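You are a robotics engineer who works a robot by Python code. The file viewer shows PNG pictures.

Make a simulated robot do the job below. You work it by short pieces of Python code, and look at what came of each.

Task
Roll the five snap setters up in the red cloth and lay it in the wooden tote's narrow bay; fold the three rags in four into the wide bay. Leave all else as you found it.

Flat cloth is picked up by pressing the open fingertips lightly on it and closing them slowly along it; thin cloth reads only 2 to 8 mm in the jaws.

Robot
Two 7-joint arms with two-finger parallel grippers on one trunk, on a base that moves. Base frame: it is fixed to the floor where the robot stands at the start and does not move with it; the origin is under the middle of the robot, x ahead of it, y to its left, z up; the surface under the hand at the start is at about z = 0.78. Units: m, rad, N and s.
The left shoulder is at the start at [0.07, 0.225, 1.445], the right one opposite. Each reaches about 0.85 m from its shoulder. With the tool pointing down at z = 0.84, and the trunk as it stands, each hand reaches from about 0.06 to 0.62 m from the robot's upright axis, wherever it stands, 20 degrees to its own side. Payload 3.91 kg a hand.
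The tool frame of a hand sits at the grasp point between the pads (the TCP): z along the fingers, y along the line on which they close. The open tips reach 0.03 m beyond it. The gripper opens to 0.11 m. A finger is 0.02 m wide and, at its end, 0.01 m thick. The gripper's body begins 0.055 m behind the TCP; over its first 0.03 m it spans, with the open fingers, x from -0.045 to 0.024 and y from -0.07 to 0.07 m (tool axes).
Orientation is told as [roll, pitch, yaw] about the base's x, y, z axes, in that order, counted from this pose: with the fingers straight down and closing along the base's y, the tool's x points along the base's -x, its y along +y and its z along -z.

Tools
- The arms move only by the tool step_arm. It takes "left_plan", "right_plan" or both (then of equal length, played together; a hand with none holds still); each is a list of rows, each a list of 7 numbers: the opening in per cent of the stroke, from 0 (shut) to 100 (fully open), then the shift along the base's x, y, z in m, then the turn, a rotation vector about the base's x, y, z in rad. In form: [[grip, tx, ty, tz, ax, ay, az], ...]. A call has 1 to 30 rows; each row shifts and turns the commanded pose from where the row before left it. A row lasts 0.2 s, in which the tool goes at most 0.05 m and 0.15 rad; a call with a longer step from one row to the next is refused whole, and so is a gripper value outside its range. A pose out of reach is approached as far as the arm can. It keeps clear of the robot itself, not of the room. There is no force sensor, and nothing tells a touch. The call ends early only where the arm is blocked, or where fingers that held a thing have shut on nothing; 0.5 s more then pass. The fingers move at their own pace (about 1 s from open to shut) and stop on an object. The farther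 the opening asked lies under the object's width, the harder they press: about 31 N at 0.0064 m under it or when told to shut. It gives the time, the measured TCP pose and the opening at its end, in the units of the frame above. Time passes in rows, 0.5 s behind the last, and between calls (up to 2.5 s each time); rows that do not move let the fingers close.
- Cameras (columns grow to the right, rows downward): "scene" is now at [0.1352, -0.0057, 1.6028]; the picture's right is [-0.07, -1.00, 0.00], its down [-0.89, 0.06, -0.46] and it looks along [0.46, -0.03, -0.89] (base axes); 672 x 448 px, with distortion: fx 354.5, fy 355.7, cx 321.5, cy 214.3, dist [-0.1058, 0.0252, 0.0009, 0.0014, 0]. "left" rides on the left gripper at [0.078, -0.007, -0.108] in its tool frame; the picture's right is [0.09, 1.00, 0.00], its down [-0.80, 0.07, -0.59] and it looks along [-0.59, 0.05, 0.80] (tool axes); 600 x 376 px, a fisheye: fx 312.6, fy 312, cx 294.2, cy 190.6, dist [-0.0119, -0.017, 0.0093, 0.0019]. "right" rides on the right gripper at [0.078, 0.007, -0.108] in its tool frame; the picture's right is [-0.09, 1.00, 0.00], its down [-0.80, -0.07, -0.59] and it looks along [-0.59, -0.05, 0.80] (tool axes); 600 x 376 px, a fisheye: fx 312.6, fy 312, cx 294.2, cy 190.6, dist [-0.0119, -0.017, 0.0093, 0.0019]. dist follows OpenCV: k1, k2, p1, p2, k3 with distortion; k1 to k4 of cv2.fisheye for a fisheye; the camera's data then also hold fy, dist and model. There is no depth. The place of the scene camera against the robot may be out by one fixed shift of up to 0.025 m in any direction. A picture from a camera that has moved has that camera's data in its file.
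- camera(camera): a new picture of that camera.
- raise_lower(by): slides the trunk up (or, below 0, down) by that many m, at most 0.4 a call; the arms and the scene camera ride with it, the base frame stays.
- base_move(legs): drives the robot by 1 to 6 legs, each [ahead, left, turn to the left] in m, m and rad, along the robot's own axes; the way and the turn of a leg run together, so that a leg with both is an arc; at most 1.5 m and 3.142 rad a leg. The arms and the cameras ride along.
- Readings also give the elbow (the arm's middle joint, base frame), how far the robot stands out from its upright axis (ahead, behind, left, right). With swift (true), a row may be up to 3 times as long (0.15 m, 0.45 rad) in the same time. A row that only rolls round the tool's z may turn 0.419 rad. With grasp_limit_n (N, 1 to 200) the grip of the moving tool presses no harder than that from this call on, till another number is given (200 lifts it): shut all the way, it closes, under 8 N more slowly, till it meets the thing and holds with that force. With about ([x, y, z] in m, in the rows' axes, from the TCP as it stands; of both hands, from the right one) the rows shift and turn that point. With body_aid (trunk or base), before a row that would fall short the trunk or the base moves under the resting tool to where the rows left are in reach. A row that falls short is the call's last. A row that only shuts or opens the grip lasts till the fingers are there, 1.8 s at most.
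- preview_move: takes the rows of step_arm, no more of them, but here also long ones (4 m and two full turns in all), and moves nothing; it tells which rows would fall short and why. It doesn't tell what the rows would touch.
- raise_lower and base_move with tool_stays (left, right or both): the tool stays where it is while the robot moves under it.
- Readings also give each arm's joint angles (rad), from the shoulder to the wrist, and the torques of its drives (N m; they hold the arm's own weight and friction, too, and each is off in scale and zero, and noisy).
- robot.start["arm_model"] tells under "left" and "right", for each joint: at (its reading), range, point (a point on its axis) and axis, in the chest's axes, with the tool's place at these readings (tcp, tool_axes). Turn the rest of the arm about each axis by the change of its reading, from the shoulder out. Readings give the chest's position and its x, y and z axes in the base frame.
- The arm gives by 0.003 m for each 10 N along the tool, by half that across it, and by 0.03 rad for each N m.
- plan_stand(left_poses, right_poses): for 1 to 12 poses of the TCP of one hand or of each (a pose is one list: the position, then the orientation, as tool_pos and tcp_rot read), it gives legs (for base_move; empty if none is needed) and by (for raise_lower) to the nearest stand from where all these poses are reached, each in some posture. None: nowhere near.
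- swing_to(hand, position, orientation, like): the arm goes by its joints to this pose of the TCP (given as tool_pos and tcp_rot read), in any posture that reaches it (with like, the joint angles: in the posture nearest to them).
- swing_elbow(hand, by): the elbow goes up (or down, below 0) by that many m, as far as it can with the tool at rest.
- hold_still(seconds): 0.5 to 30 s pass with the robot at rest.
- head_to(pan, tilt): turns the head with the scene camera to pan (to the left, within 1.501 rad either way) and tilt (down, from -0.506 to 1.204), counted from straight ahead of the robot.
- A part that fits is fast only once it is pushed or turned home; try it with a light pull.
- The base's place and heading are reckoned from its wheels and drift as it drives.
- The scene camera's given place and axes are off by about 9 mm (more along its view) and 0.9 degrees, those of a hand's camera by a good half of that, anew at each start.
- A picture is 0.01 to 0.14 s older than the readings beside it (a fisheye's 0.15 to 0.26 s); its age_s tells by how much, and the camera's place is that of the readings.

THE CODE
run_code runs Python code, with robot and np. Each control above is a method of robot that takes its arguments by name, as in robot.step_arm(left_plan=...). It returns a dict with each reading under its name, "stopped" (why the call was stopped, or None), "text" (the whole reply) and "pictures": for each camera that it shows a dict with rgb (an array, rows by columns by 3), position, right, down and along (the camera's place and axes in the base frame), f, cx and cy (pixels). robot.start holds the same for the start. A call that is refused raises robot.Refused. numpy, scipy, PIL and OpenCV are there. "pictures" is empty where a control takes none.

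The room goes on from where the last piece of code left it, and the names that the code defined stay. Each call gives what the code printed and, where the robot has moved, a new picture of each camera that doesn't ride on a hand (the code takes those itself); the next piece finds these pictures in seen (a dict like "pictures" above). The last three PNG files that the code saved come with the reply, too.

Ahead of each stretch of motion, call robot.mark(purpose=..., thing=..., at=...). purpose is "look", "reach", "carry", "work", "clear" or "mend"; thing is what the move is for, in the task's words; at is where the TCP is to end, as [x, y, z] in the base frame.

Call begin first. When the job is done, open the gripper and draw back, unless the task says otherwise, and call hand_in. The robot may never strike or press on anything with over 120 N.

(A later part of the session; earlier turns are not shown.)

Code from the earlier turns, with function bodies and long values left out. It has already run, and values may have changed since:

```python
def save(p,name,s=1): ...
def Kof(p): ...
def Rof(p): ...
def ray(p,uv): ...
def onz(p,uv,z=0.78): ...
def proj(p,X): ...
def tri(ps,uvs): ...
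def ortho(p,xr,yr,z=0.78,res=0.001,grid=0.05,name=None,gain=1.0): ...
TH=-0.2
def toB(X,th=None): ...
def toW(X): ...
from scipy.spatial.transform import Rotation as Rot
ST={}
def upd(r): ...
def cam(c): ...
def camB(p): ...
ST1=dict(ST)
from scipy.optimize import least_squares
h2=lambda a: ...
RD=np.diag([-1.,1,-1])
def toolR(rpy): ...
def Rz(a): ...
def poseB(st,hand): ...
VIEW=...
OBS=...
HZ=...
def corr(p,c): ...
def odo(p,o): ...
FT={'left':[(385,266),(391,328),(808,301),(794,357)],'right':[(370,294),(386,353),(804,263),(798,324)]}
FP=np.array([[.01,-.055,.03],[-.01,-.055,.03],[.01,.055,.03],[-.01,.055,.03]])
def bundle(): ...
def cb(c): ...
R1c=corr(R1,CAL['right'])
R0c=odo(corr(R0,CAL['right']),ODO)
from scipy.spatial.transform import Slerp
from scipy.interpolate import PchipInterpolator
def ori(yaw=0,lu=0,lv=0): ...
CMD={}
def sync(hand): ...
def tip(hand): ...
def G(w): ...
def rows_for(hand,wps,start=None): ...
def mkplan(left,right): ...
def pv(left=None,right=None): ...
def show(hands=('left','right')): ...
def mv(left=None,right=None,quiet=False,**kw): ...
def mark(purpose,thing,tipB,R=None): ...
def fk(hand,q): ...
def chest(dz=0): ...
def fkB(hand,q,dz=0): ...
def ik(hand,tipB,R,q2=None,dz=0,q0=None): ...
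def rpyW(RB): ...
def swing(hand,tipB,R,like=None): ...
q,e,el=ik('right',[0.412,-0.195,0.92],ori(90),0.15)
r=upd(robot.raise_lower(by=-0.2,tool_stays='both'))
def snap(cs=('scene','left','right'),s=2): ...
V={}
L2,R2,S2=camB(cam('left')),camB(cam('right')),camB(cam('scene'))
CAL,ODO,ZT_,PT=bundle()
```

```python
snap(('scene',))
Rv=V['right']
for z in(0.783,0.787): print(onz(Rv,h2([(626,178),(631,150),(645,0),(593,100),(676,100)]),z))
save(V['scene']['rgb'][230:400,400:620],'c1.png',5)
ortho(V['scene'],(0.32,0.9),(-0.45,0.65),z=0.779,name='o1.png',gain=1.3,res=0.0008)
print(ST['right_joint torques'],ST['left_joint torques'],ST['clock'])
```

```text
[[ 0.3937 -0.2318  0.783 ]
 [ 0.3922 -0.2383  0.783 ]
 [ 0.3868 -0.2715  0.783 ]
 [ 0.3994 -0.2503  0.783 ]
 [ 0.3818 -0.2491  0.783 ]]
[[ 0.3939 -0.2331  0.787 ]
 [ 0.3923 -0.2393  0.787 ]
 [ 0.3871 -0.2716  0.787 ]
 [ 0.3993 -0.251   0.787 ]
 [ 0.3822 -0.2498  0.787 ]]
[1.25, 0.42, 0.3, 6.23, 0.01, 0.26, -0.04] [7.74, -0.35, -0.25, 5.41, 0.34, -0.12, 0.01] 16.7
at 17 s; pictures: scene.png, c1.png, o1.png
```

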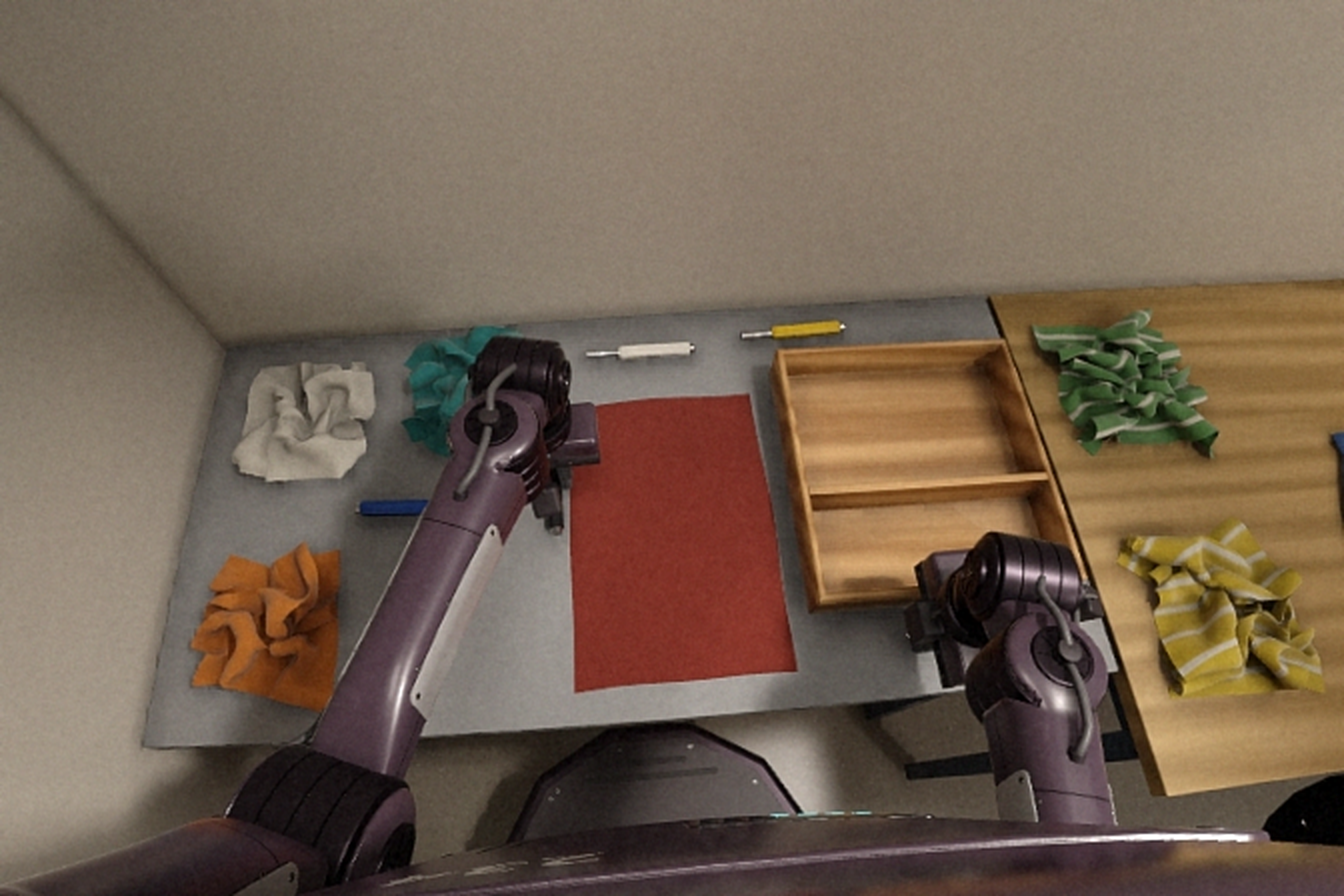

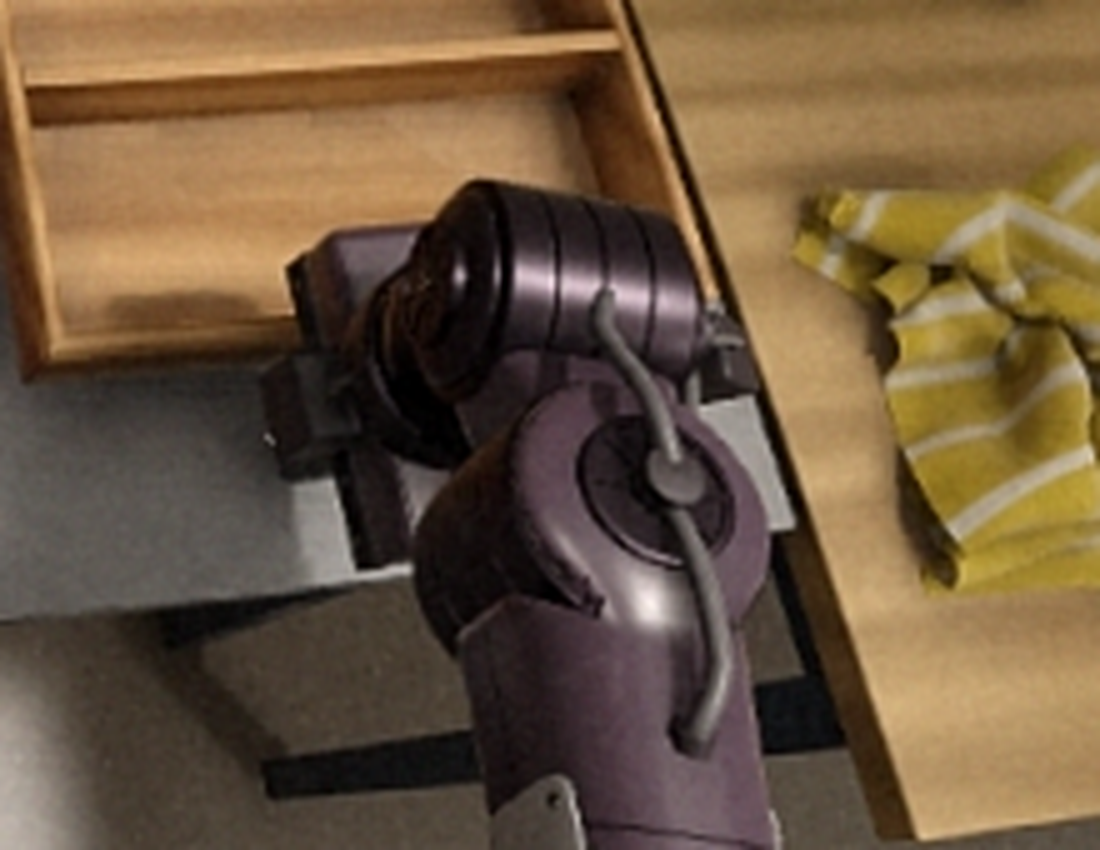

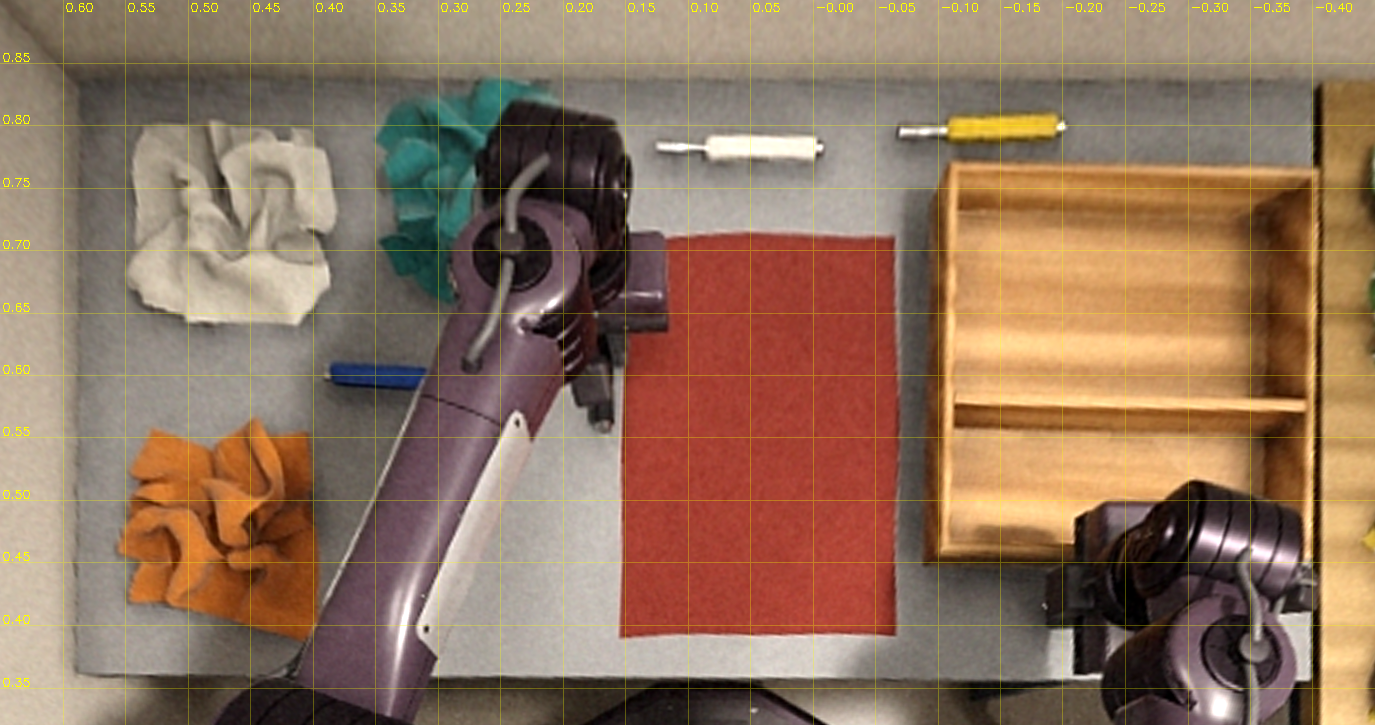

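```python
import inspect
ZT=0.7797
L3=camB(cam('left'));VIEW['L3']=(L3,'left',1)
OBS['blue_tip']['L3']=(942,288);OBS['yel_tip']['L3']=(120,574)
def bundle():
    names=list(OBS)
    X0=[tri([VIEW[k][0] for k in OBS[n]],[h2(v) for v in OBS[n].values()])[0] for n in names]
    x0=np.r_[np.zeros(18),np.zeros(3),0.779,np.zeros(2),np.ravel(X0)]
    def un(x): return {'left':x[:6],'right':x[6:12],'scene':x[12:18]},x[18:21],x[21],x[22:24],x[24:].reshape(-1,3)
    def f(x):
        C,o,zt,fo,X=un(x);res=[(zt-ZT)/0.0005]
        VV={k:(odo(corr(p,C[c]),o) if s==0 else corr(p,C[c])) for k,(p,c,s) in VIEW.items()}
        for n,Xi in zip(names,X):
            for k,uv in OBS[n].items(): res+=list((proj(VV[k],Xi)[0]-h2(uv))/0.7)
            if n in HZ: res.append((Xi[2]-zt-HZ[n])/0.001)
        for hand,k in(('left','L1'),('right','R1')):
            t,Rm=poseB(ST1,hand);pts=FP+np.array([0,0,fo[0]])+np.sign(FP)*np.array([fo[1],0,0])
            res+=list(((proj(VV[k],t+pts@Rm.T)-h2(FT[hand]))/1.0).ravel())
            res+=list(C[hand][:3]/0.003)+list(C[hand][3:]/0.006)
        res+=list(C['scene'][:3]/0.015)+list(C['scene'][3:]/0.01)+list(o/np.array([.005,.005,.01]))+list(fo/0.002)
        return np.array(res)
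    s=least_squares(f,x0,loss='soft_l1',x_scale=0.01)
    C,o,zt,fo,X=un(s.x)
    print('rms',np.sqrt(np.mean(s.fun**2)),'zt',zt,'odo',o,fo);print(C)
    return C,o,zt,dict(zip(names,X))
for k in HZ:
    if HZ[k]==.008: HZ[k]=.007
CAL,ODO,ZT_,PT=bundle()
print({n:X.round(4).tolist() for n,X in PT.items()})
def mv(left=None,right=None,quiet=False,**kw):
    pl,end,n=mkplan(left,right);ok=True
    for i in range(0,n,30):
        r=upd(robot.step_arm(**{h+'_plan':v[i:i+30] for h,v in pl.items()},**kw))
        extra=[l for l in r['text'].split('\n') if not l.startswith(('clock','left_','right_','trunk travel','robot x','stands out','chest ','head pan','left joints allow','right joints allow'))]
        if extra: print('NOTE',extra)
        if r.get('stopped') or any(('reach' in l or 'short' in l or 'block' in l) for l in extra): ok=False;break
    for hand in pl:
        CMD[hand]=end[hand]
        if not ok: sync(hand)
    if not quiet or not ok: show(tuple(pl))
    return ok
Lp=[([0.613,0.168,0.815],None,0,2),([0.632,0.06,0.82],ori(-75),0,9),([0.632,0.042,0.805],ori(-90),0,2),([0.632,0.042,0.783],ori(-90),0,2)]
Rp=[([0.405,-0.2,0.815],None,G(0.02),2),([0.386,-0.282,0.825],ori(81),G(0.04),4)]
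pv(left=Lp,right=Rp);
```

```text
rms 0.7749270205303243 zt 0.779429608793689 odo [ 0.0003  0.0007 -0.0035] [-0.0032 -0.0009]
{'left': array([-0.0009,  0.0017, -0.004 ,  0.0064, -0.0074,  0.0016]), 'right': array([ 0.0023,  0.0026, -0.0008,  0.0078, -0.0023, -0.0054]), 'scene': array([-0.0198, -0.008 ,  0.0135,  0.0062,  0.0043,  0.01  ])}
{'cNL': [0.3904, 0.1493, 0.7805], 'cNR': [0.3873, -0.0717, 0.7797], 'cFL': [0.7077, 0.1451, 0.7805], 'cFR': [0.7063, -0.0755, 0.7802], 'tNL': [0.3625, 0.5864, 0.779], 'tNR': [0.3561, -0.3993, 0.7794], 'blue_tip': [0.5918, 0.2576, 0.7866], 'black_tip': [0.6846, 0.1697, 0.7866], 'black_cap': [0.5541, 0.1664, 0.7872], 'yel_tip': [0.7901, -0.0663, 0.7853], 'white_cap': [0.7765, -0.009, 0.7869], 'green_cap': [0.4068, -0.1377, 0.786], 'teal_c': [0.6781, 0.1961, 0.7816], 'tFL': [0.8411, 0.5909, 0.7794], 'tFR': [0.8355, -0.4059, 0.7794], 'white_tip': [0.7796, 0.1241, 0.7864]}
PREVIEW 15 rows: right hand would fall short: row 5, 6 (row 5: the arm would meet the robot's body; short by 0.025 m and 0.035 rad; another posture of the arm reaches the last pose; with body_aid the robot looks for a place from which the rows are in reach)
at 17 s; pictures: scene
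```

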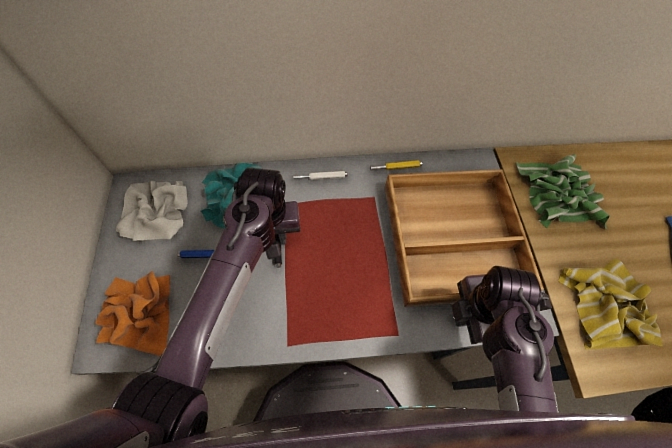

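```python
for lu,lv in[(0,10),(0,20),(5,15),(8,0),(8,10)]:
    R_=Rz(np.radians(-9))@ori(90,lu,lv)
    Rp=[([0.405,-0.2,0.81],None,G(0.02),2),([0.386,-0.282,0.812],R_,G(0.04),4),([0.386,-0.282,0.783],R_,G(0.04),2),([0.386,-0.282,0.82],R_,G(0.04),2),([0.41,-0.2,0.86],ori(90),G(0.04),4),([0.57,0.04,0.86],ori(90),G(0.04),8)]
    print(lu,lv);pv(right=Rp)
```

```text
0 10
PREVIEW 22 rows: every row is in reach
0 20
PREVIEW 22 rows: every row is in reach
5 15
PREVIEW 22 rows: every row is in reach
8 0
PREVIEW 22 rows: right hand would fall short: row 4, 5, 6, 10, 22 (row 4: the arm would meet the robot's body; short by 0.027 m and 0.052 rad; another posture of the arm reaches the last pose; with body_aid the robot looks for a place from which the rows are in reach)
8 10
PREVIEW 22 rows: every row is in reach
at 17 s; pictures: scene
```

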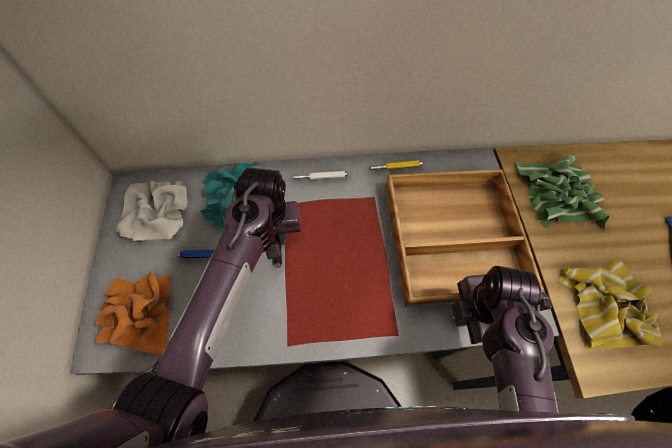

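```python
RG=Rz(np.radians(-9))@ori(90,0,10)
Rp=[([0.405,-0.2,0.812],None,G(0.025),2),([0.386,-0.282,0.815],RG,G(0.036),4)]
Lp=[([0.613,0.168,0.815],None,0,2),([0.632,0.06,0.82],ori(-75),0,9),([0.632,0.042,0.805],ori(-90),0,2),([0.632,0.042,0.784],ori(-90),0,3)]
mark('carry','black snap setter',[0.632,0.042,0.784])
mv(left=Lp,right=Rp)
snap(('left','right'))
```

```text
left tip [0.6307 0.0418 0.7839] err [-0.0011 -0.0001 -0.0001] rerr 0.005 w 0.015 q [ 0.48 -0.15 -0.58  0.88 -0.63 -1.32 -0.38] elb [0.365 0.251 1.101]
right tip [ 0.3858 -0.2823  0.8149] err [-0.0001 -0.0002 -0.0001] rerr 0.007 w 0.0358 q [-0.65  0.    0.27  2.05  0.09 -1.42 -1.71] elb [ 0.05  -0.151  1.104]
at 22 s; pictures: scene, left.png, right.png
```

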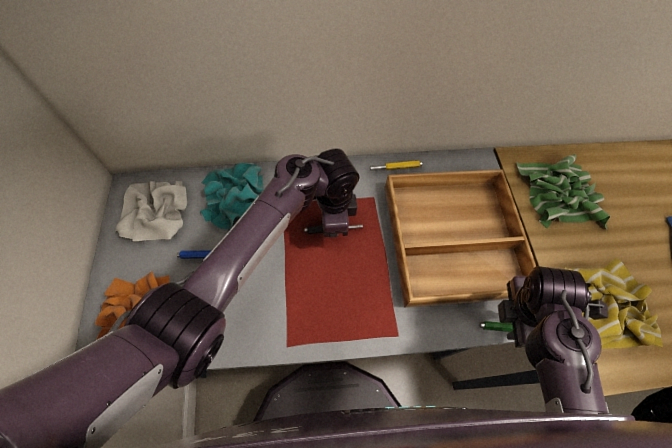

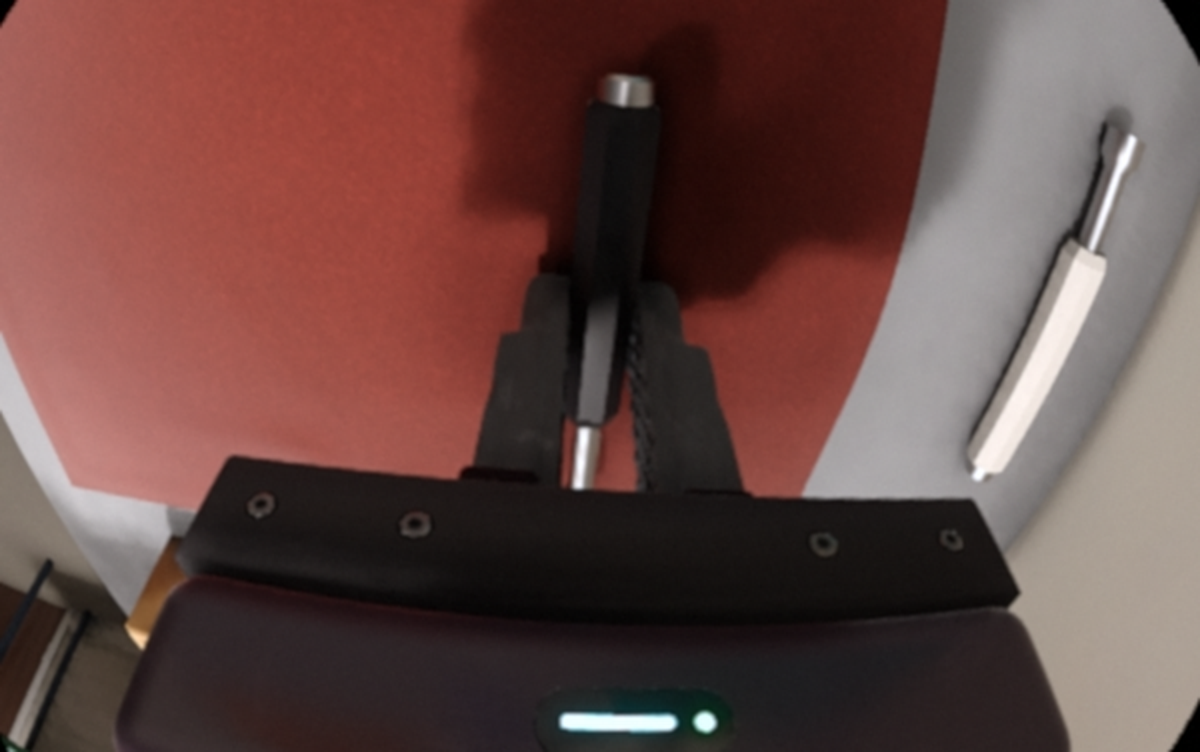

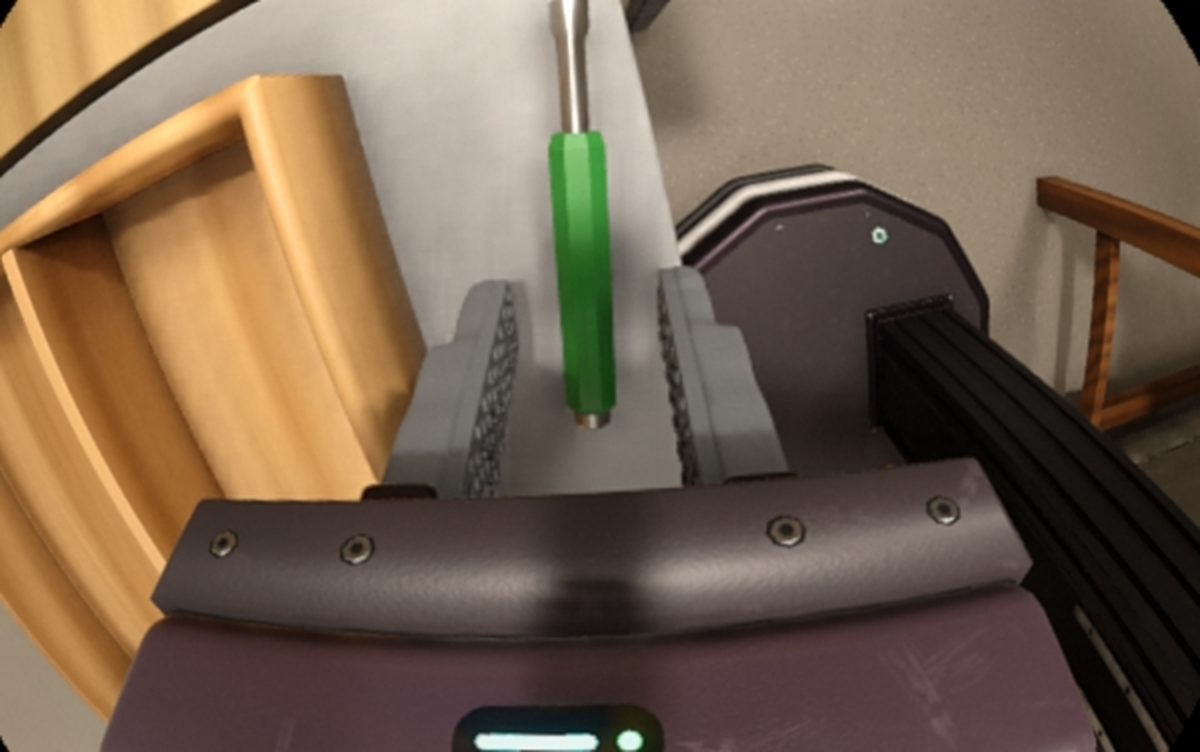

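```python
g=onz(V['right'],h2([(592,427),(590,408),(578,133),(569,5)]),0.787);print(g)
print('white',onz(V['left'],h2([(980,475),(988,462),(1088,255),(1131,137)]),0.787))
d=g[2]-g[1];d/=np.linalg.norm(d);gp=g[0]+d*0.056;print(gp,np.degrees(np.arctan2(d[1],d[0])))
mark('clear','black snap setter',[0.632,0.042,0.82])
mv(left=[(None,None,G(0.024),1)],right=[([gp[0],gp[1],0.80],RG,G(0.034),1)],quiet=True)
mark('reach','green and blue snap setters',[gp[0],gp[1],0.783])
mv(left=[([0.632,0.045,0.825],None,G(0.024),2),([0.596,0.333,0.825],ori(-92),G(0.036),8)],
   right=[([gp[0],gp[1],0.783],RG,G(0.034),2),(None,None,G(0.028),2),(None,None,G(0.008),6)],grasp_limit_n=12)
snap(('left','right'))
```

```text
[[ 0.396  -0.231   0.787 ]
 [ 0.3949 -0.2381  0.787 ]
 [ 0.3771 -0.3237  0.787 ]
 [ 0.3703 -0.3608  0.787 ]]
white [[ 0.7768 -0.0104  0.787 ]
 [ 0.777  -0.0039  0.787 ]
 [ 0.7775  0.0801  0.787 ]
 [ 0.7792  0.1203  0.787 ]]
[ 0.3846 -0.2858  0.787 ] -101.78629384223439
  long rows left 0.0613 0.004
Traceback (most recent call last):
  File "code18", line 8, in <module>
    mv(left=[([0.632,0.045,0.825],None,G(0.024),2),([0.596,0.333,0.825],ori(-92),G(0.036),8)],
    ~~^^^^^^^^^^^^^^^^^^^^^^^^^^^^^^^^^^^^^^^^^^^^^^^^^^^^^^^^^^^^^^^^^^^^^^^^^^^^^^^^^^^^^^^^
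  File "code15", line 34, in mv
    r=upd(robot.step_arm(**{h+'_plan':v[i:i+30] for h,v in pl.items()},**kw))
          ~~~~~~~~~~~~~~^^^^^^^^^^^^^^^^^^^^^^^^^^^^^^^^^^^^^^^^^^^^^^^^^^^^
Refused: row 9 steps farther than a row can; nothing moved
at 22 s; pictures: scene
```

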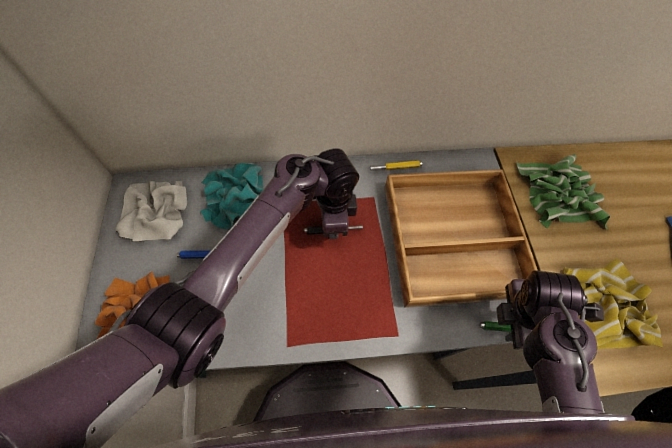

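```python
from scipy.interpolate import CubicHermiteSpline
def rows_for(hand,wps,start=None):
    t,Rm,g=start or CMD[hand];p=t+0.03*Rm[:,2]
    ks=[0];ps=[p];Rs=[Rm];gs=[g]
    for (pp,RR,gg,n) in wps:
        ps.append(ps[-1] if pp is None else np.array(pp,float));Rs.append(Rs[-1] if RR is None else RR);gs.append(gs[-1] if gg is None else gg);ks.append(ks[-1]+n)
    kk=np.arange(ks[-1]+1);ps=np.array(ps)
    dd=PchipInterpolator(ks,ps).derivative()(ks);dd[0]=0.6*(ps[1]-ps[0])/ks[1];dd[-1]=0.4*(ps[-1]-ps[-2])/(ks[-1]-ks[-2])
    pos=CubicHermiteSpline(ks,ps,dd)(kk)
    RS=Slerp(ks,Rot.from_matrix(np.array(Rs)))(kk).as_matrix();gr=np.interp(kk,ks,gs)
    tc=pos-0.03*RS[:,:,2];rows=[]
    for i in range(1,len(kk)):
        rv=Rot.from_matrix(RS[i]@RS[i-1].T).as_rotvec()
        rows.append([float(np.clip(gr[i],0,100))]+[float(a) for a in toW(tc[i]-tc[i-1])]+[float(a) for a in toW(rv)])
    return rows,(tc[-1],RS[-1],float(gr[-1]))
show()
mv(left=[([0.632,0.045,0.825],None,G(0.024),2),([0.596,0.333,0.825],ori(-92),G(0.036),9)],
   right=[([gp[0],gp[1],0.783],Rz(np.radians(-2))@RG,G(0.034),2),(None,None,G(0.028),2),(None,None,G(0.008),6)],grasp_limit_n=12)
snap(('left','right'))
```

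```text
left tip [0.6307 0.0422 0.7843] err [-0.0011  0.0002  0.0003] rerr 0.012 w 0.024 q [ 0.48 -0.15 -0.58  0.88 -0.63 -1.32 -0.39] elb [0.366 0.251 1.101]
right tip [ 0.3844 -0.2863  0.7999] err [ 0.     -0.0004 -0.0001] rerr 0.008 w 0.0358 q [-0.63 -0.    0.28  2.    0.08 -1.38 -1.71] elb [ 0.053 -0.149  1.102]
left tip [0.5954 0.3331 0.8243] err [-0.0005  0.0002 -0.0007] rerr 0.004 w 0.036 q [ 0.14  0.01  0.28  1.45 -1.2  -1.6  -0.69] elb [0.274 0.315 1.06 ]
right tip [ 0.3843 -0.2853  0.7833] err [-0.0002  0.0007  0.0003] rerr 0.006 w 0.0151 q [-0.62  0.01  0.26  1.94  0.1  -1.34 -1.68] elb [ 0.057 -0.152  1.099]
at 26 s; pictures: scene, left.png, right.png
```

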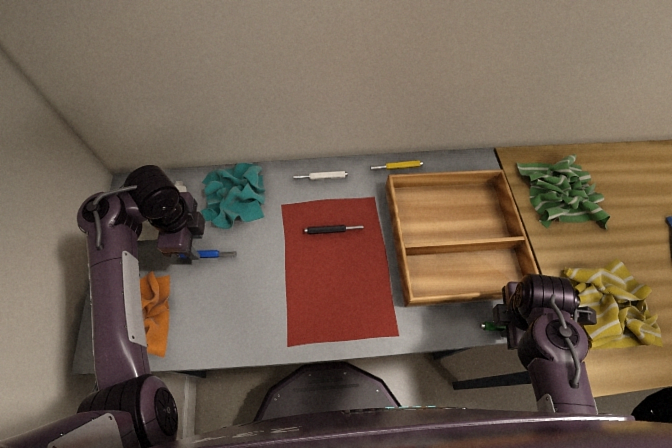

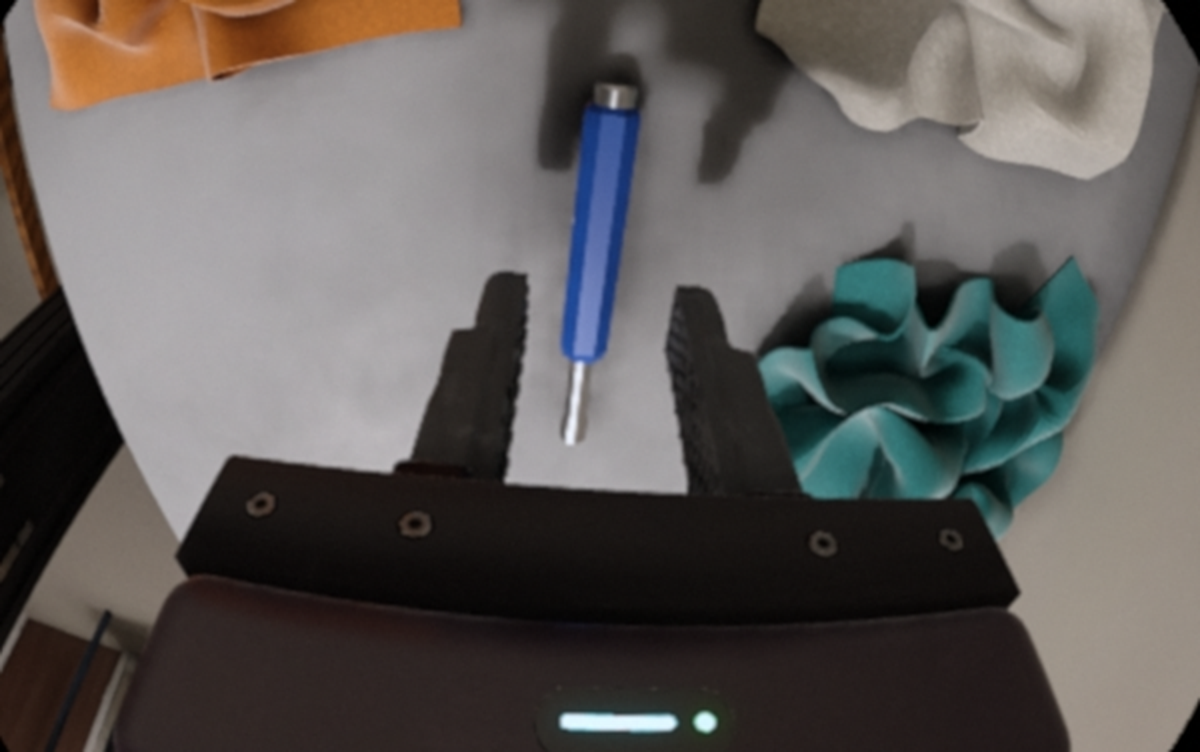

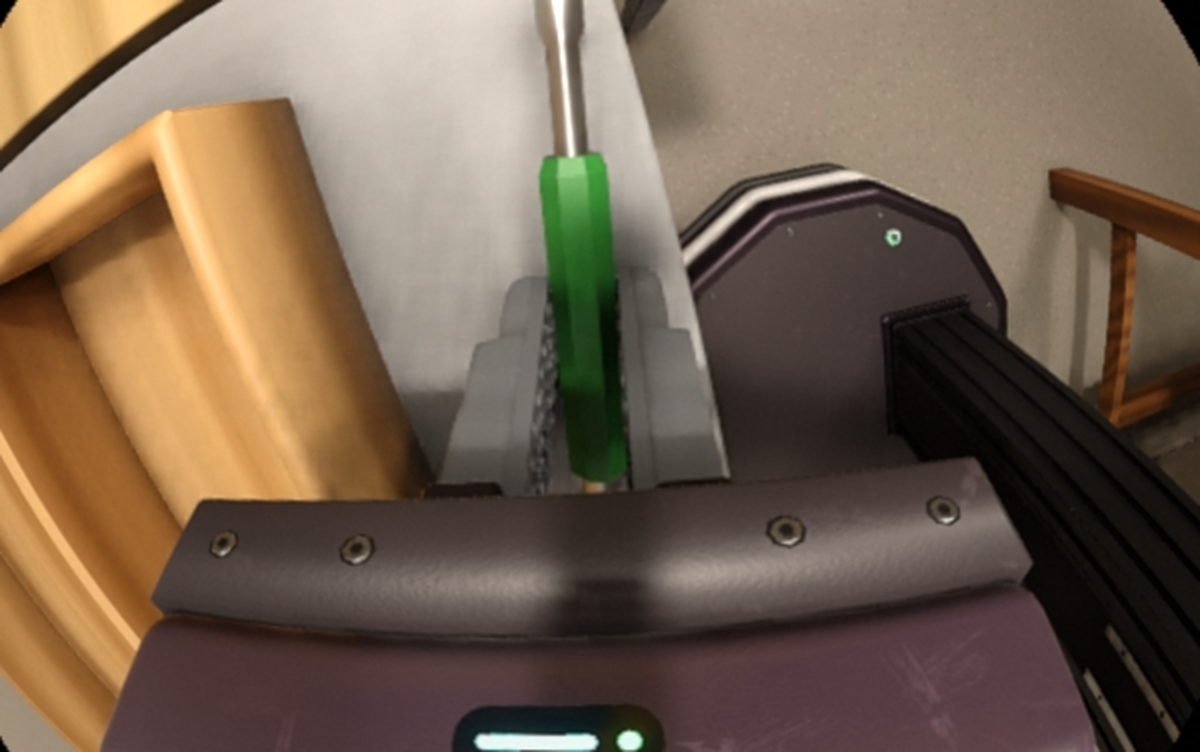

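```python
b=onz(V['left'],h2([(616,88),(612,110),(584,356),(571,442)]),0.787);print(b)
d=b[2]-b[1];d/=np.linalg.norm(d);bp=b[0]+d*0.058;print(bp,np.degrees(np.arctan2(d[1],d[0])))
Rp=[([0.388,-0.275,0.815],None,0,2),([0.43,-0.15,0.86],ori(90,0,10),0,5),([0.56,0.025,0.845],None,0,6),([0.572,0.045,0.81],None,0,2),([0.572,0.045,0.7855],None,0,3)]
Lp=[([bp[0],bp[1],0.782],ori(-92),G(0.034),4),(None,None,G(0.028),2),(None,None,G(0.008),6),(None,None,0,1)]
pv(left=Lp,right=Rp);
```

```text
[[0.5982 0.3835 0.787 ]
 [0.5975 0.3768 0.787 ]
 [0.5932 0.2918 0.787 ]
 [0.5898 0.2519 0.787 ]]
[0.5953 0.3255 0.787 ] -92.90963719833486
PREVIEW 18 rows: every row is in reach
at 26 s; pictures: scene
```

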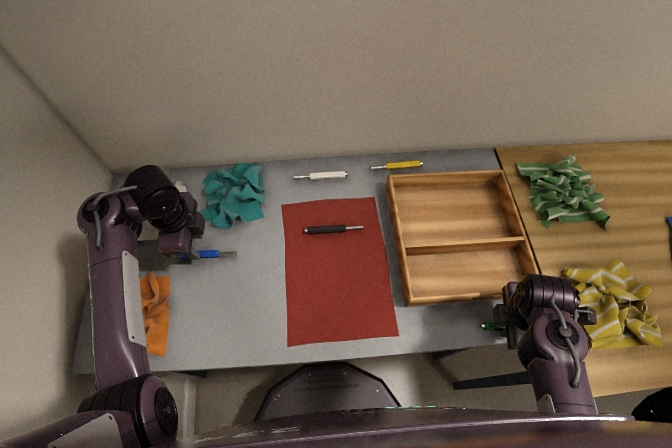

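```python
L5=camB(cam('left'));VIEW['L5']=(L5,'left',1)
OBS['blue_tip']['L5']=(571,440)
OBS['blue_cap']={'L1':(864,317),'L2':(1083,273),'L5':(616,89),'S2':(355,511)};HZ['blue_cap']=.0075
OBS['or1']={'L1':(908,241),'L2':(1123,196),'L5':(461,27),'S2':(341,549)}
for k in HZ:
    if HZ[k]==.007: HZ[k]=.0075
CAL,ODO,ZT_,PT=bundle()
print({n:X.round(4).tolist() for n,X in PT.items()})
b=onz(corr(L5,CAL['left']),h2([(616,88),(612,110),(584,356),(571,442)]),0.787);print(b)
d=b[2]-b[1];d/=np.linalg.norm(d);bp=b[0]+d*0.058;print(bp)
Lp=[([bp[0],bp[1],0.782],ori(-92),G(0.034),4),(None,None,G(0.028),2),(None,None,G(0.008),6),(None,None,0,1)]
mark('carry','green snap setter',[0.572,0.045,0.7855])
mv(left=Lp,right=Rp)
snap(('left','right'))
```

```text
rms 0.9464224452217394 zt 0.7795265737885646 odo [ 0.0007  0.0005 -0.0034] [-0.0014 -0.0009]
{'left': array([-0.0001,  0.0007, -0.003 ,  0.0076, -0.0131, -0.0011]), 'right': array([ 0.0019,  0.0016, -0.0005,  0.0066, -0.0017, -0.0067]), 'scene': array([-0.0198, -0.0087,  0.0156,  0.0044,  0.005 ,  0.0085])}
{'cNL': [0.3902, 0.1483, 0.7805], 'cNR': [0.3873, -0.0725, 0.7801], 'cFL': [0.7061, 0.1444, 0.7805], 'cFR': [0.7053, -0.0758, 0.7805], 'tNL': [0.3616, 0.583, 0.7789], 'tNR': [0.3567, -0.3994, 0.7795], 'blue_tip': [0.5903, 0.2556, 0.7875], 'black_tip': [0.6831, 0.1689, 0.787], 'black_cap': [0.5535, 0.1658, 0.7873], 'yel_tip': [0.7887, -0.0663, 0.7859], 'white_cap': [0.7751, -0.0093, 0.7873], 'green_cap': [0.4069, -0.1384, 0.7864], 'teal_c': [0.6768, 0.1952, 0.7815], 'tFL': [0.8383, 0.5883, 0.7795], 'tFR': [0.8348, -0.4051, 0.7795], 'white_tip': [0.7777, 0.1233, 0.787], 'blue_cap': [0.5962, 0.3849, 0.789], 'or1': [0.5538, 0.401, 0.7832]}
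[[0.5978 0.3841 0.787 ]
 [0.5971 0.3775 0.787 ]
 [0.5927 0.2932 0.787 ]
 [0.5894 0.2537 0.787 ]]
[0.5948 0.3261 0.787 ]
left tip [0.595  0.3267 0.7822] err [0.0002 0.0005 0.0002] rerr 0.004 w 0.0151 q [ 0.12  0.17  0.06  1.35 -1.04 -1.39 -0.65] elb [0.27  0.357 1.064]
right tip [0.5715 0.0454 0.7859] err [-0.0004  0.0005  0.0004] rerr 0.006 w 0.0151 q [ 0.2   0.01 -0.71  1.31  0.08 -1.57 -0.95] elb [ 0.288 -0.134  1.063]
at 31 s; pictures: scene, left.png, right.png
```

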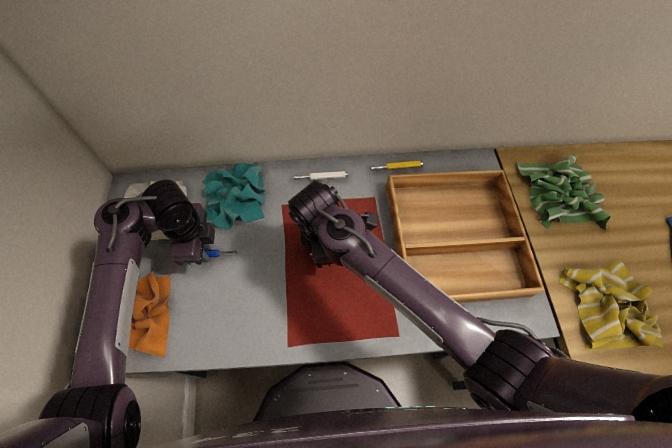

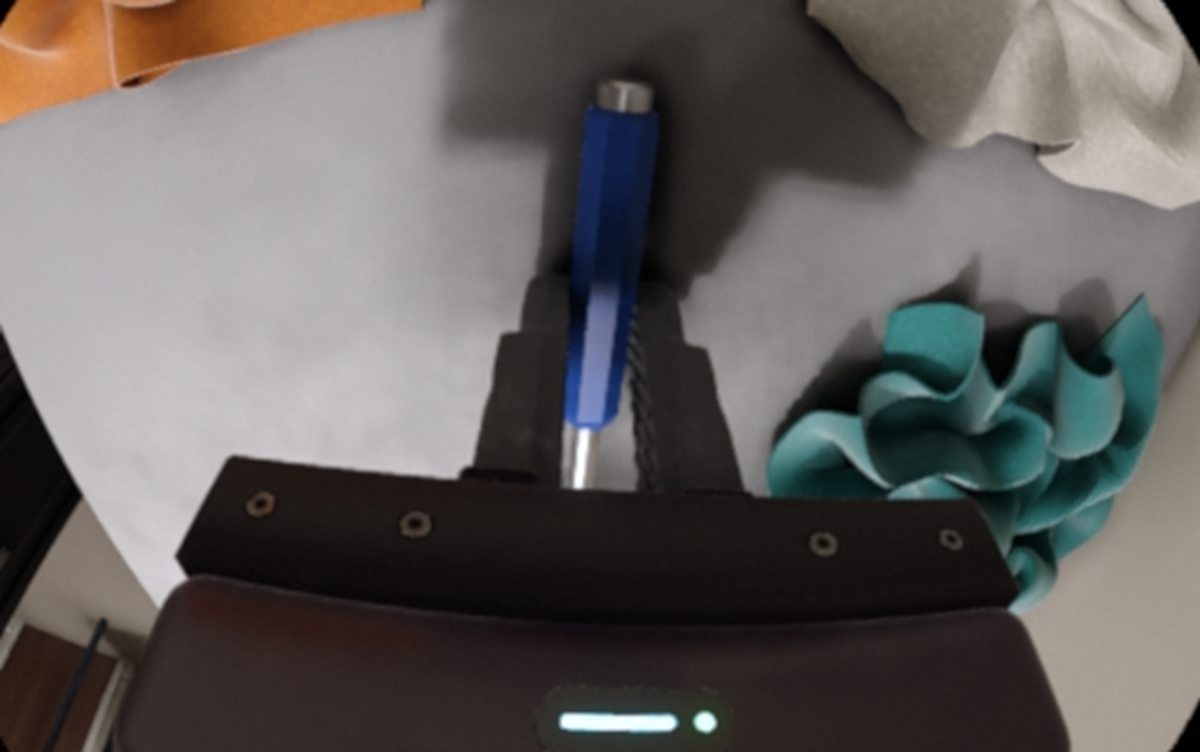

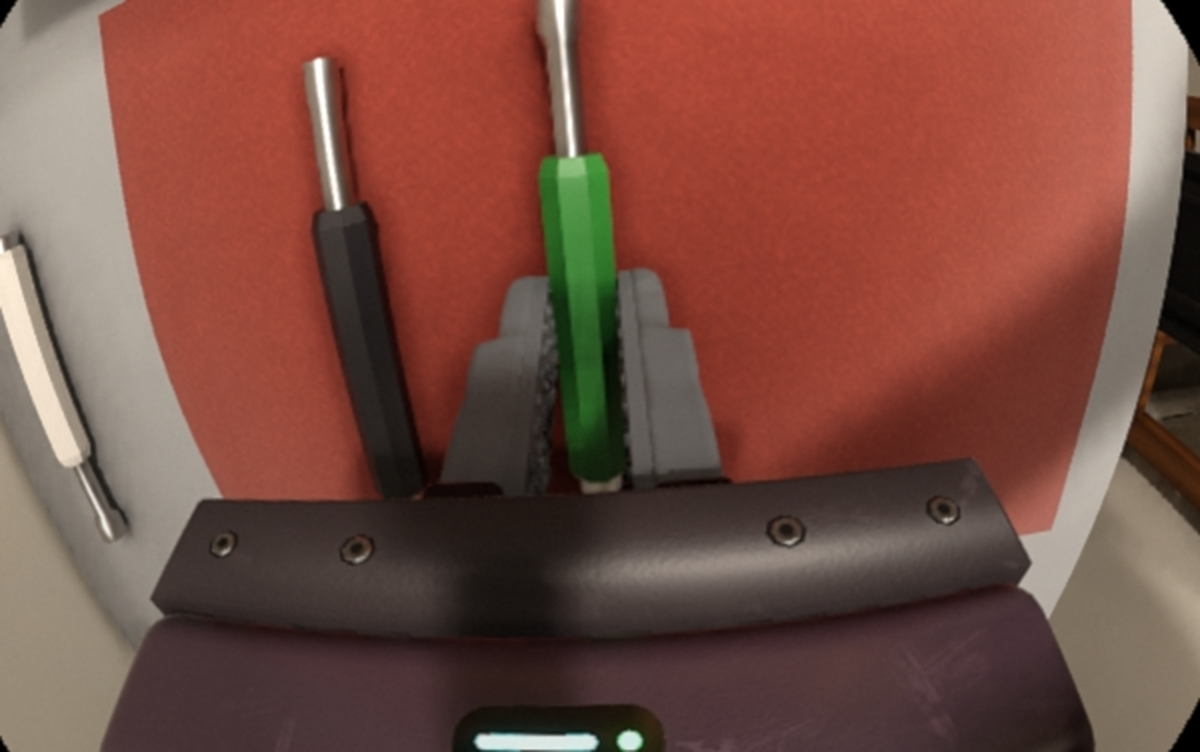

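```python
print(onz(V['right'],h2([(320,62),(341,210),(402,495),(574,158),(598,478)]),0.789))
RY=ori(90,-12,0)
Rp=[(None,None,G(0.024),1),(None,None,None,2),([0.574,0.04,0.83],None,None,2),([0.66,-0.07,0.875],ori(90,-6,3),G(0.03),4),([0.775,-0.135,0.855],RY,G(0.03),5)]
Lp=[(None,None,0,3),([0.595,0.322,0.82],None,0,2),([0.598,0.25,0.83],ori(-91),0,3),([0.602,0.055,0.825],ori(-90),0,6),([0.602,0.043,0.808],ori(-90),0,2)]
pv(left=Lp,right=Rp);
```

```text
[[ 0.6292 -0.0268  0.789 ]
 [ 0.6295  0.012   0.789 ]
 [ 0.6316  0.0989  0.789 ]
 [ 0.5698  0.0068  0.789 ]
 [ 0.5715  0.0959  0.789 ]]
PREVIEW 16 rows: every row is in reach
at 31 s; pictures: scene
```

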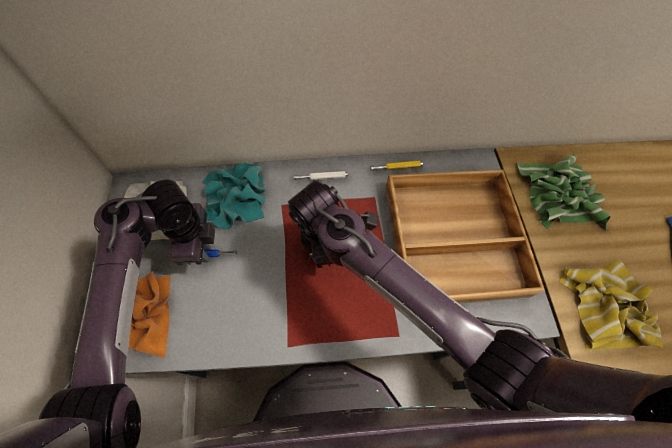

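```python
Lp[-2]=([0.601,0.055,0.825],ori(-90),0,6);Lp[-1]=([0.601,0.043,0.808],ori(-90),0,2)
mark('carry','blue snap setter',[0.601,0.043,0.808])
if mv(left=Lp,right=Rp):
    mark('reach','yellow snap setter',[0.775,-0.135,0.855],RY)
    r=upd(robot.raise_lower(by=-0.10,tool_stays='both'));print(r['text']);show()
snap(('left','right'))
```

```text
left tip [0.6    0.0424 0.808 ] err [-0.001  -0.0005 -0.    ] rerr 0.009 w 0.0151 q [ 0.35 -0.12 -0.54  1.12 -0.75 -1.45 -0.28] elb [0.333 0.259 1.082]
right tip [ 0.7749 -0.1344  0.8544] err [-0.      0.0006 -0.0005] rerr 0.007 w 0.0311 q [ 0.46  0.01 -0.03  1.11 -0.06 -1.36 -1.48] elb [ 0.366 -0.145  1.095]
clock: 36.4
left_tool_pos: [0.5966, -0.0772, 0.8381]
left_tcp_rot: [-0.002, -0.002, -1.779]
left_grip_width: 0.0151
left_joint angles: [0.349, -0.126, -0.531, 1.136, -0.764, -1.466, -0.278]
left_joint torques: [13.13, -5.3, 0.29, 8.05, 0.24, 0.11, -0.06]
left_elbow: [0.377, 0.187, 1.078]
left hand out of reach, approached as far as the arm can: row 1
right_tool_pos: [0.727, -0.2849, 0.8842]
right_tcp_rot: [-0.206, 0.0, 1.365]
right_grip_width: 0.0311
right_joint angles: [0.459, 0.009, -0.028, 1.117, -0.066, -1.367, -1.475]
right_joint torques: [16.25, -0.01, 0.43, 8.21, -0.08, 0.28, -0.1]
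right_elbow: [0.33, -0.216, 1.091]
trunk travel left (down, up): [-0.844, 0.096]
robot x, y, heading: [0.1541, 0.0498, -0.194]
stands out: [0.67, 0.26, 0.28, 0.32]
chest position: [0.1632, 0.0483, 1.3507]
chest axes: [[0.9803, -0.1976, -0.0042], [0.1976, 0.9803, 0.0008], [0.004, -0.0016, 1.0]]
head pan, tilt: [-0.072, 1.089]
left tip [0.6    0.0428 0.8081] err [-0.001  -0.0001  0.0001] rerr 0.009 w 0.0151 q [ 0.35 -0.13 -0.53  1.14 -0.76 -1.47 -0.28] elb [0.332 0.258 1.078]
right tip [ 0.7752 -0.1348  0.8548] err [ 0.0003  0.0002 -0.0001] rerr 0.007 w 0.0311 q [ 0.46  0.01 -0.03  1.12 -0.07 -1.37 -1.48] elb [ 0.366 -0.146  1.091]
at 36 s; pictures: scene, left.png, right.png
```

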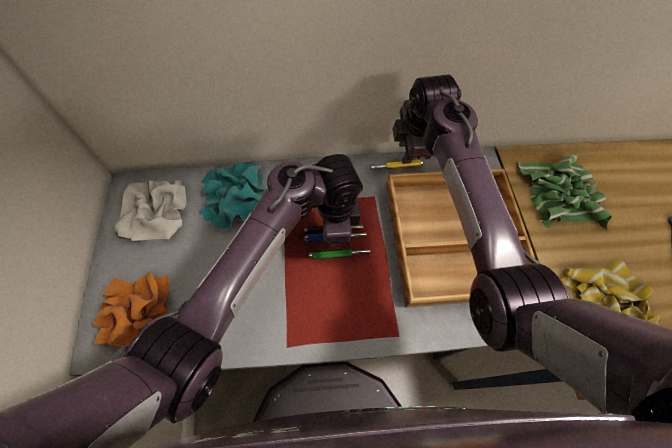

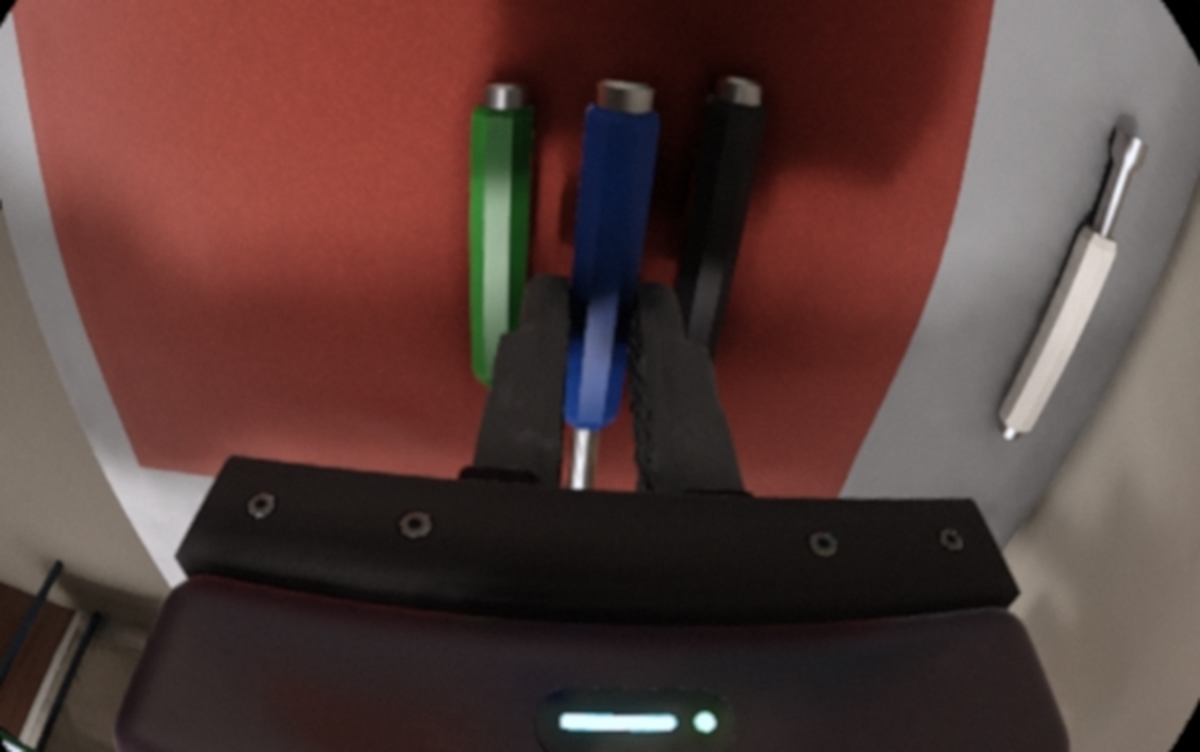

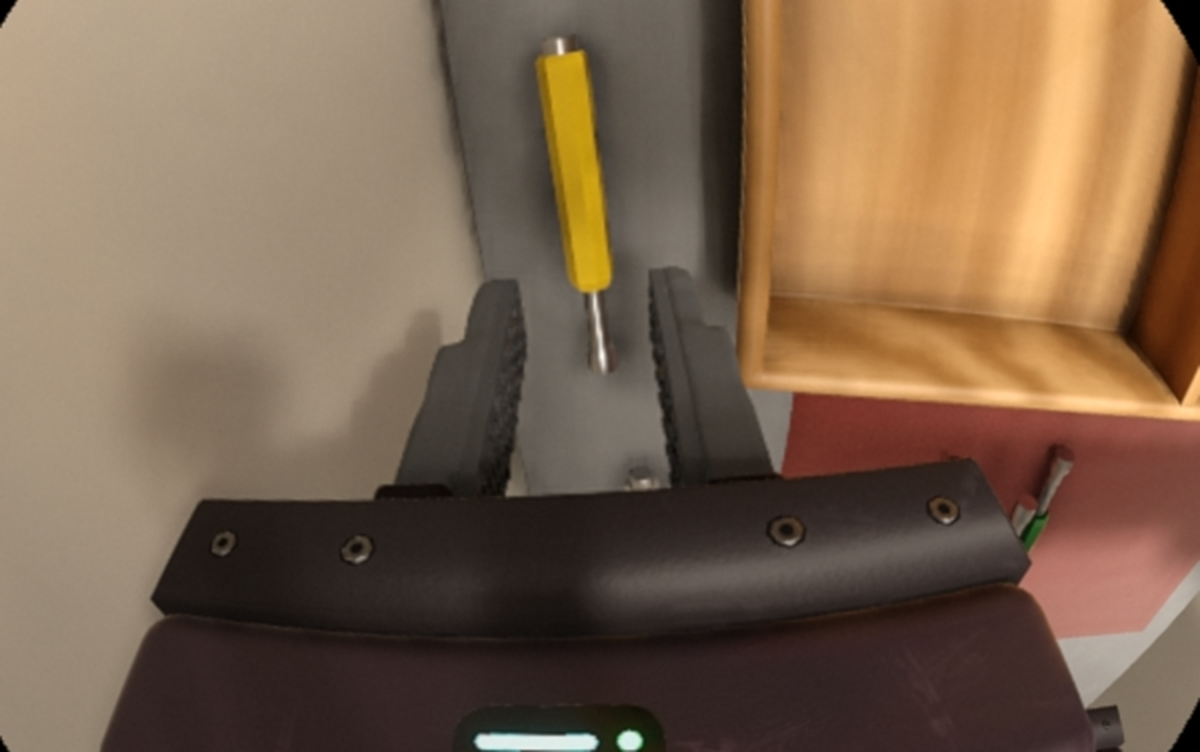

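```python
Rv=V['right']
y=onz(Rv,h2([(560,40),(561,56),(591,287),(602,370)]),0.787);print('yellow',y)
print('edge',onz(Rv,h2([(440,40),(462,160),(480,260),(445,5)]),0.7797))
print('tote back rim',onz(Rv,h2([(745,50),(741,250),(744,383)]),0.832))
t,Rm=poseB(ST,'right')
def intool(p,hand,uv,xs):
    t,Rm=poseB(ST,hand);d=ray(p,h2(uv))@Rm;o=(p['position']-t)@Rm
    return o+d*((xs-o[0])/d[:,0])[:,None]
print('rail',intool(Rv,'right',[(202,500),(975,459),(152,598),(1030,563)],0.024))
print('finger',intool(Rv,'right',[(517,280),(478,288),(465,341),(442,348),(398,485),(650,270),(688,272),(702,324),(724,327),(773,476)],0.01))
print('row',onz(V['left'],h2([(505,88),(492,380),(738,82),(705,345)]),0.789))
print('white',onz(V['left'],h2([(1010,437),(1017,422),(1097,238),(1134,140)]),0.787))
for lu in(-12,-15,-18): pv(right=[([0.789,-0.137,0.783],ori(90,lu),None,5)])
```

```text
yellow [[ 0.7918 -0.1969  0.787 ]
 [ 0.7921 -0.1914  0.787 ]
 [ 0.7901 -0.1046  0.787 ]
 [ 0.789  -0.0664  0.787 ]]
edge [[ 0.8373 -0.2019  0.7797]
 [ 0.8364 -0.1549  0.7797]
 [ 0.8365 -0.1126  0.7797]
 [ 0.8334 -0.2146  0.7797]]
tote back rim [[ 0.7342 -0.1963  0.832 ]
 [ 0.7353 -0.1415  0.832 ]
 [ 0.7326 -0.0966  0.832 ]]
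rail [[ 0.024  -0.052  -0.0583]
 [ 0.024   0.0551 -0.0586]
 [ 0.024  -0.052  -0.0763]
 [ 0.024   0.0548 -0.0764]]
finger [[ 0.01   -0.0154  0.0285]
 [ 0.01   -0.025   0.0261]
 [ 0.01   -0.0239  0.0014]
 [ 0.01   -0.0287 -0.0006]
 [ 0.01   -0.0283 -0.0413]
 [ 0.01    0.0175  0.0285]
 [ 0.01    0.0266  0.0262]
 [ 0.01    0.0263  0.0015]
 [ 0.01    0.0307 -0.0002]
 [ 0.01    0.0311 -0.0439]]
row [[0.5724 0.095  0.789 ]
 [0.5692 0.0035 0.789 ]
 [0.6308 0.102  0.789 ]
 [0.6344 0.0222 0.789 ]]
white [[ 0.7745 -0.0098  0.787 ]
 [ 0.7739 -0.0019  0.787 ]
 [ 0.7728  0.0807  0.787 ]
 [ 0.7757  0.1197  0.787 ]]
PREVIEW 5 rows: every row is in reach
PREVIEW 5 rows: every row is in reach
PREVIEW 5 rows: every row is in reach
at 36 s; pictures: scene
```

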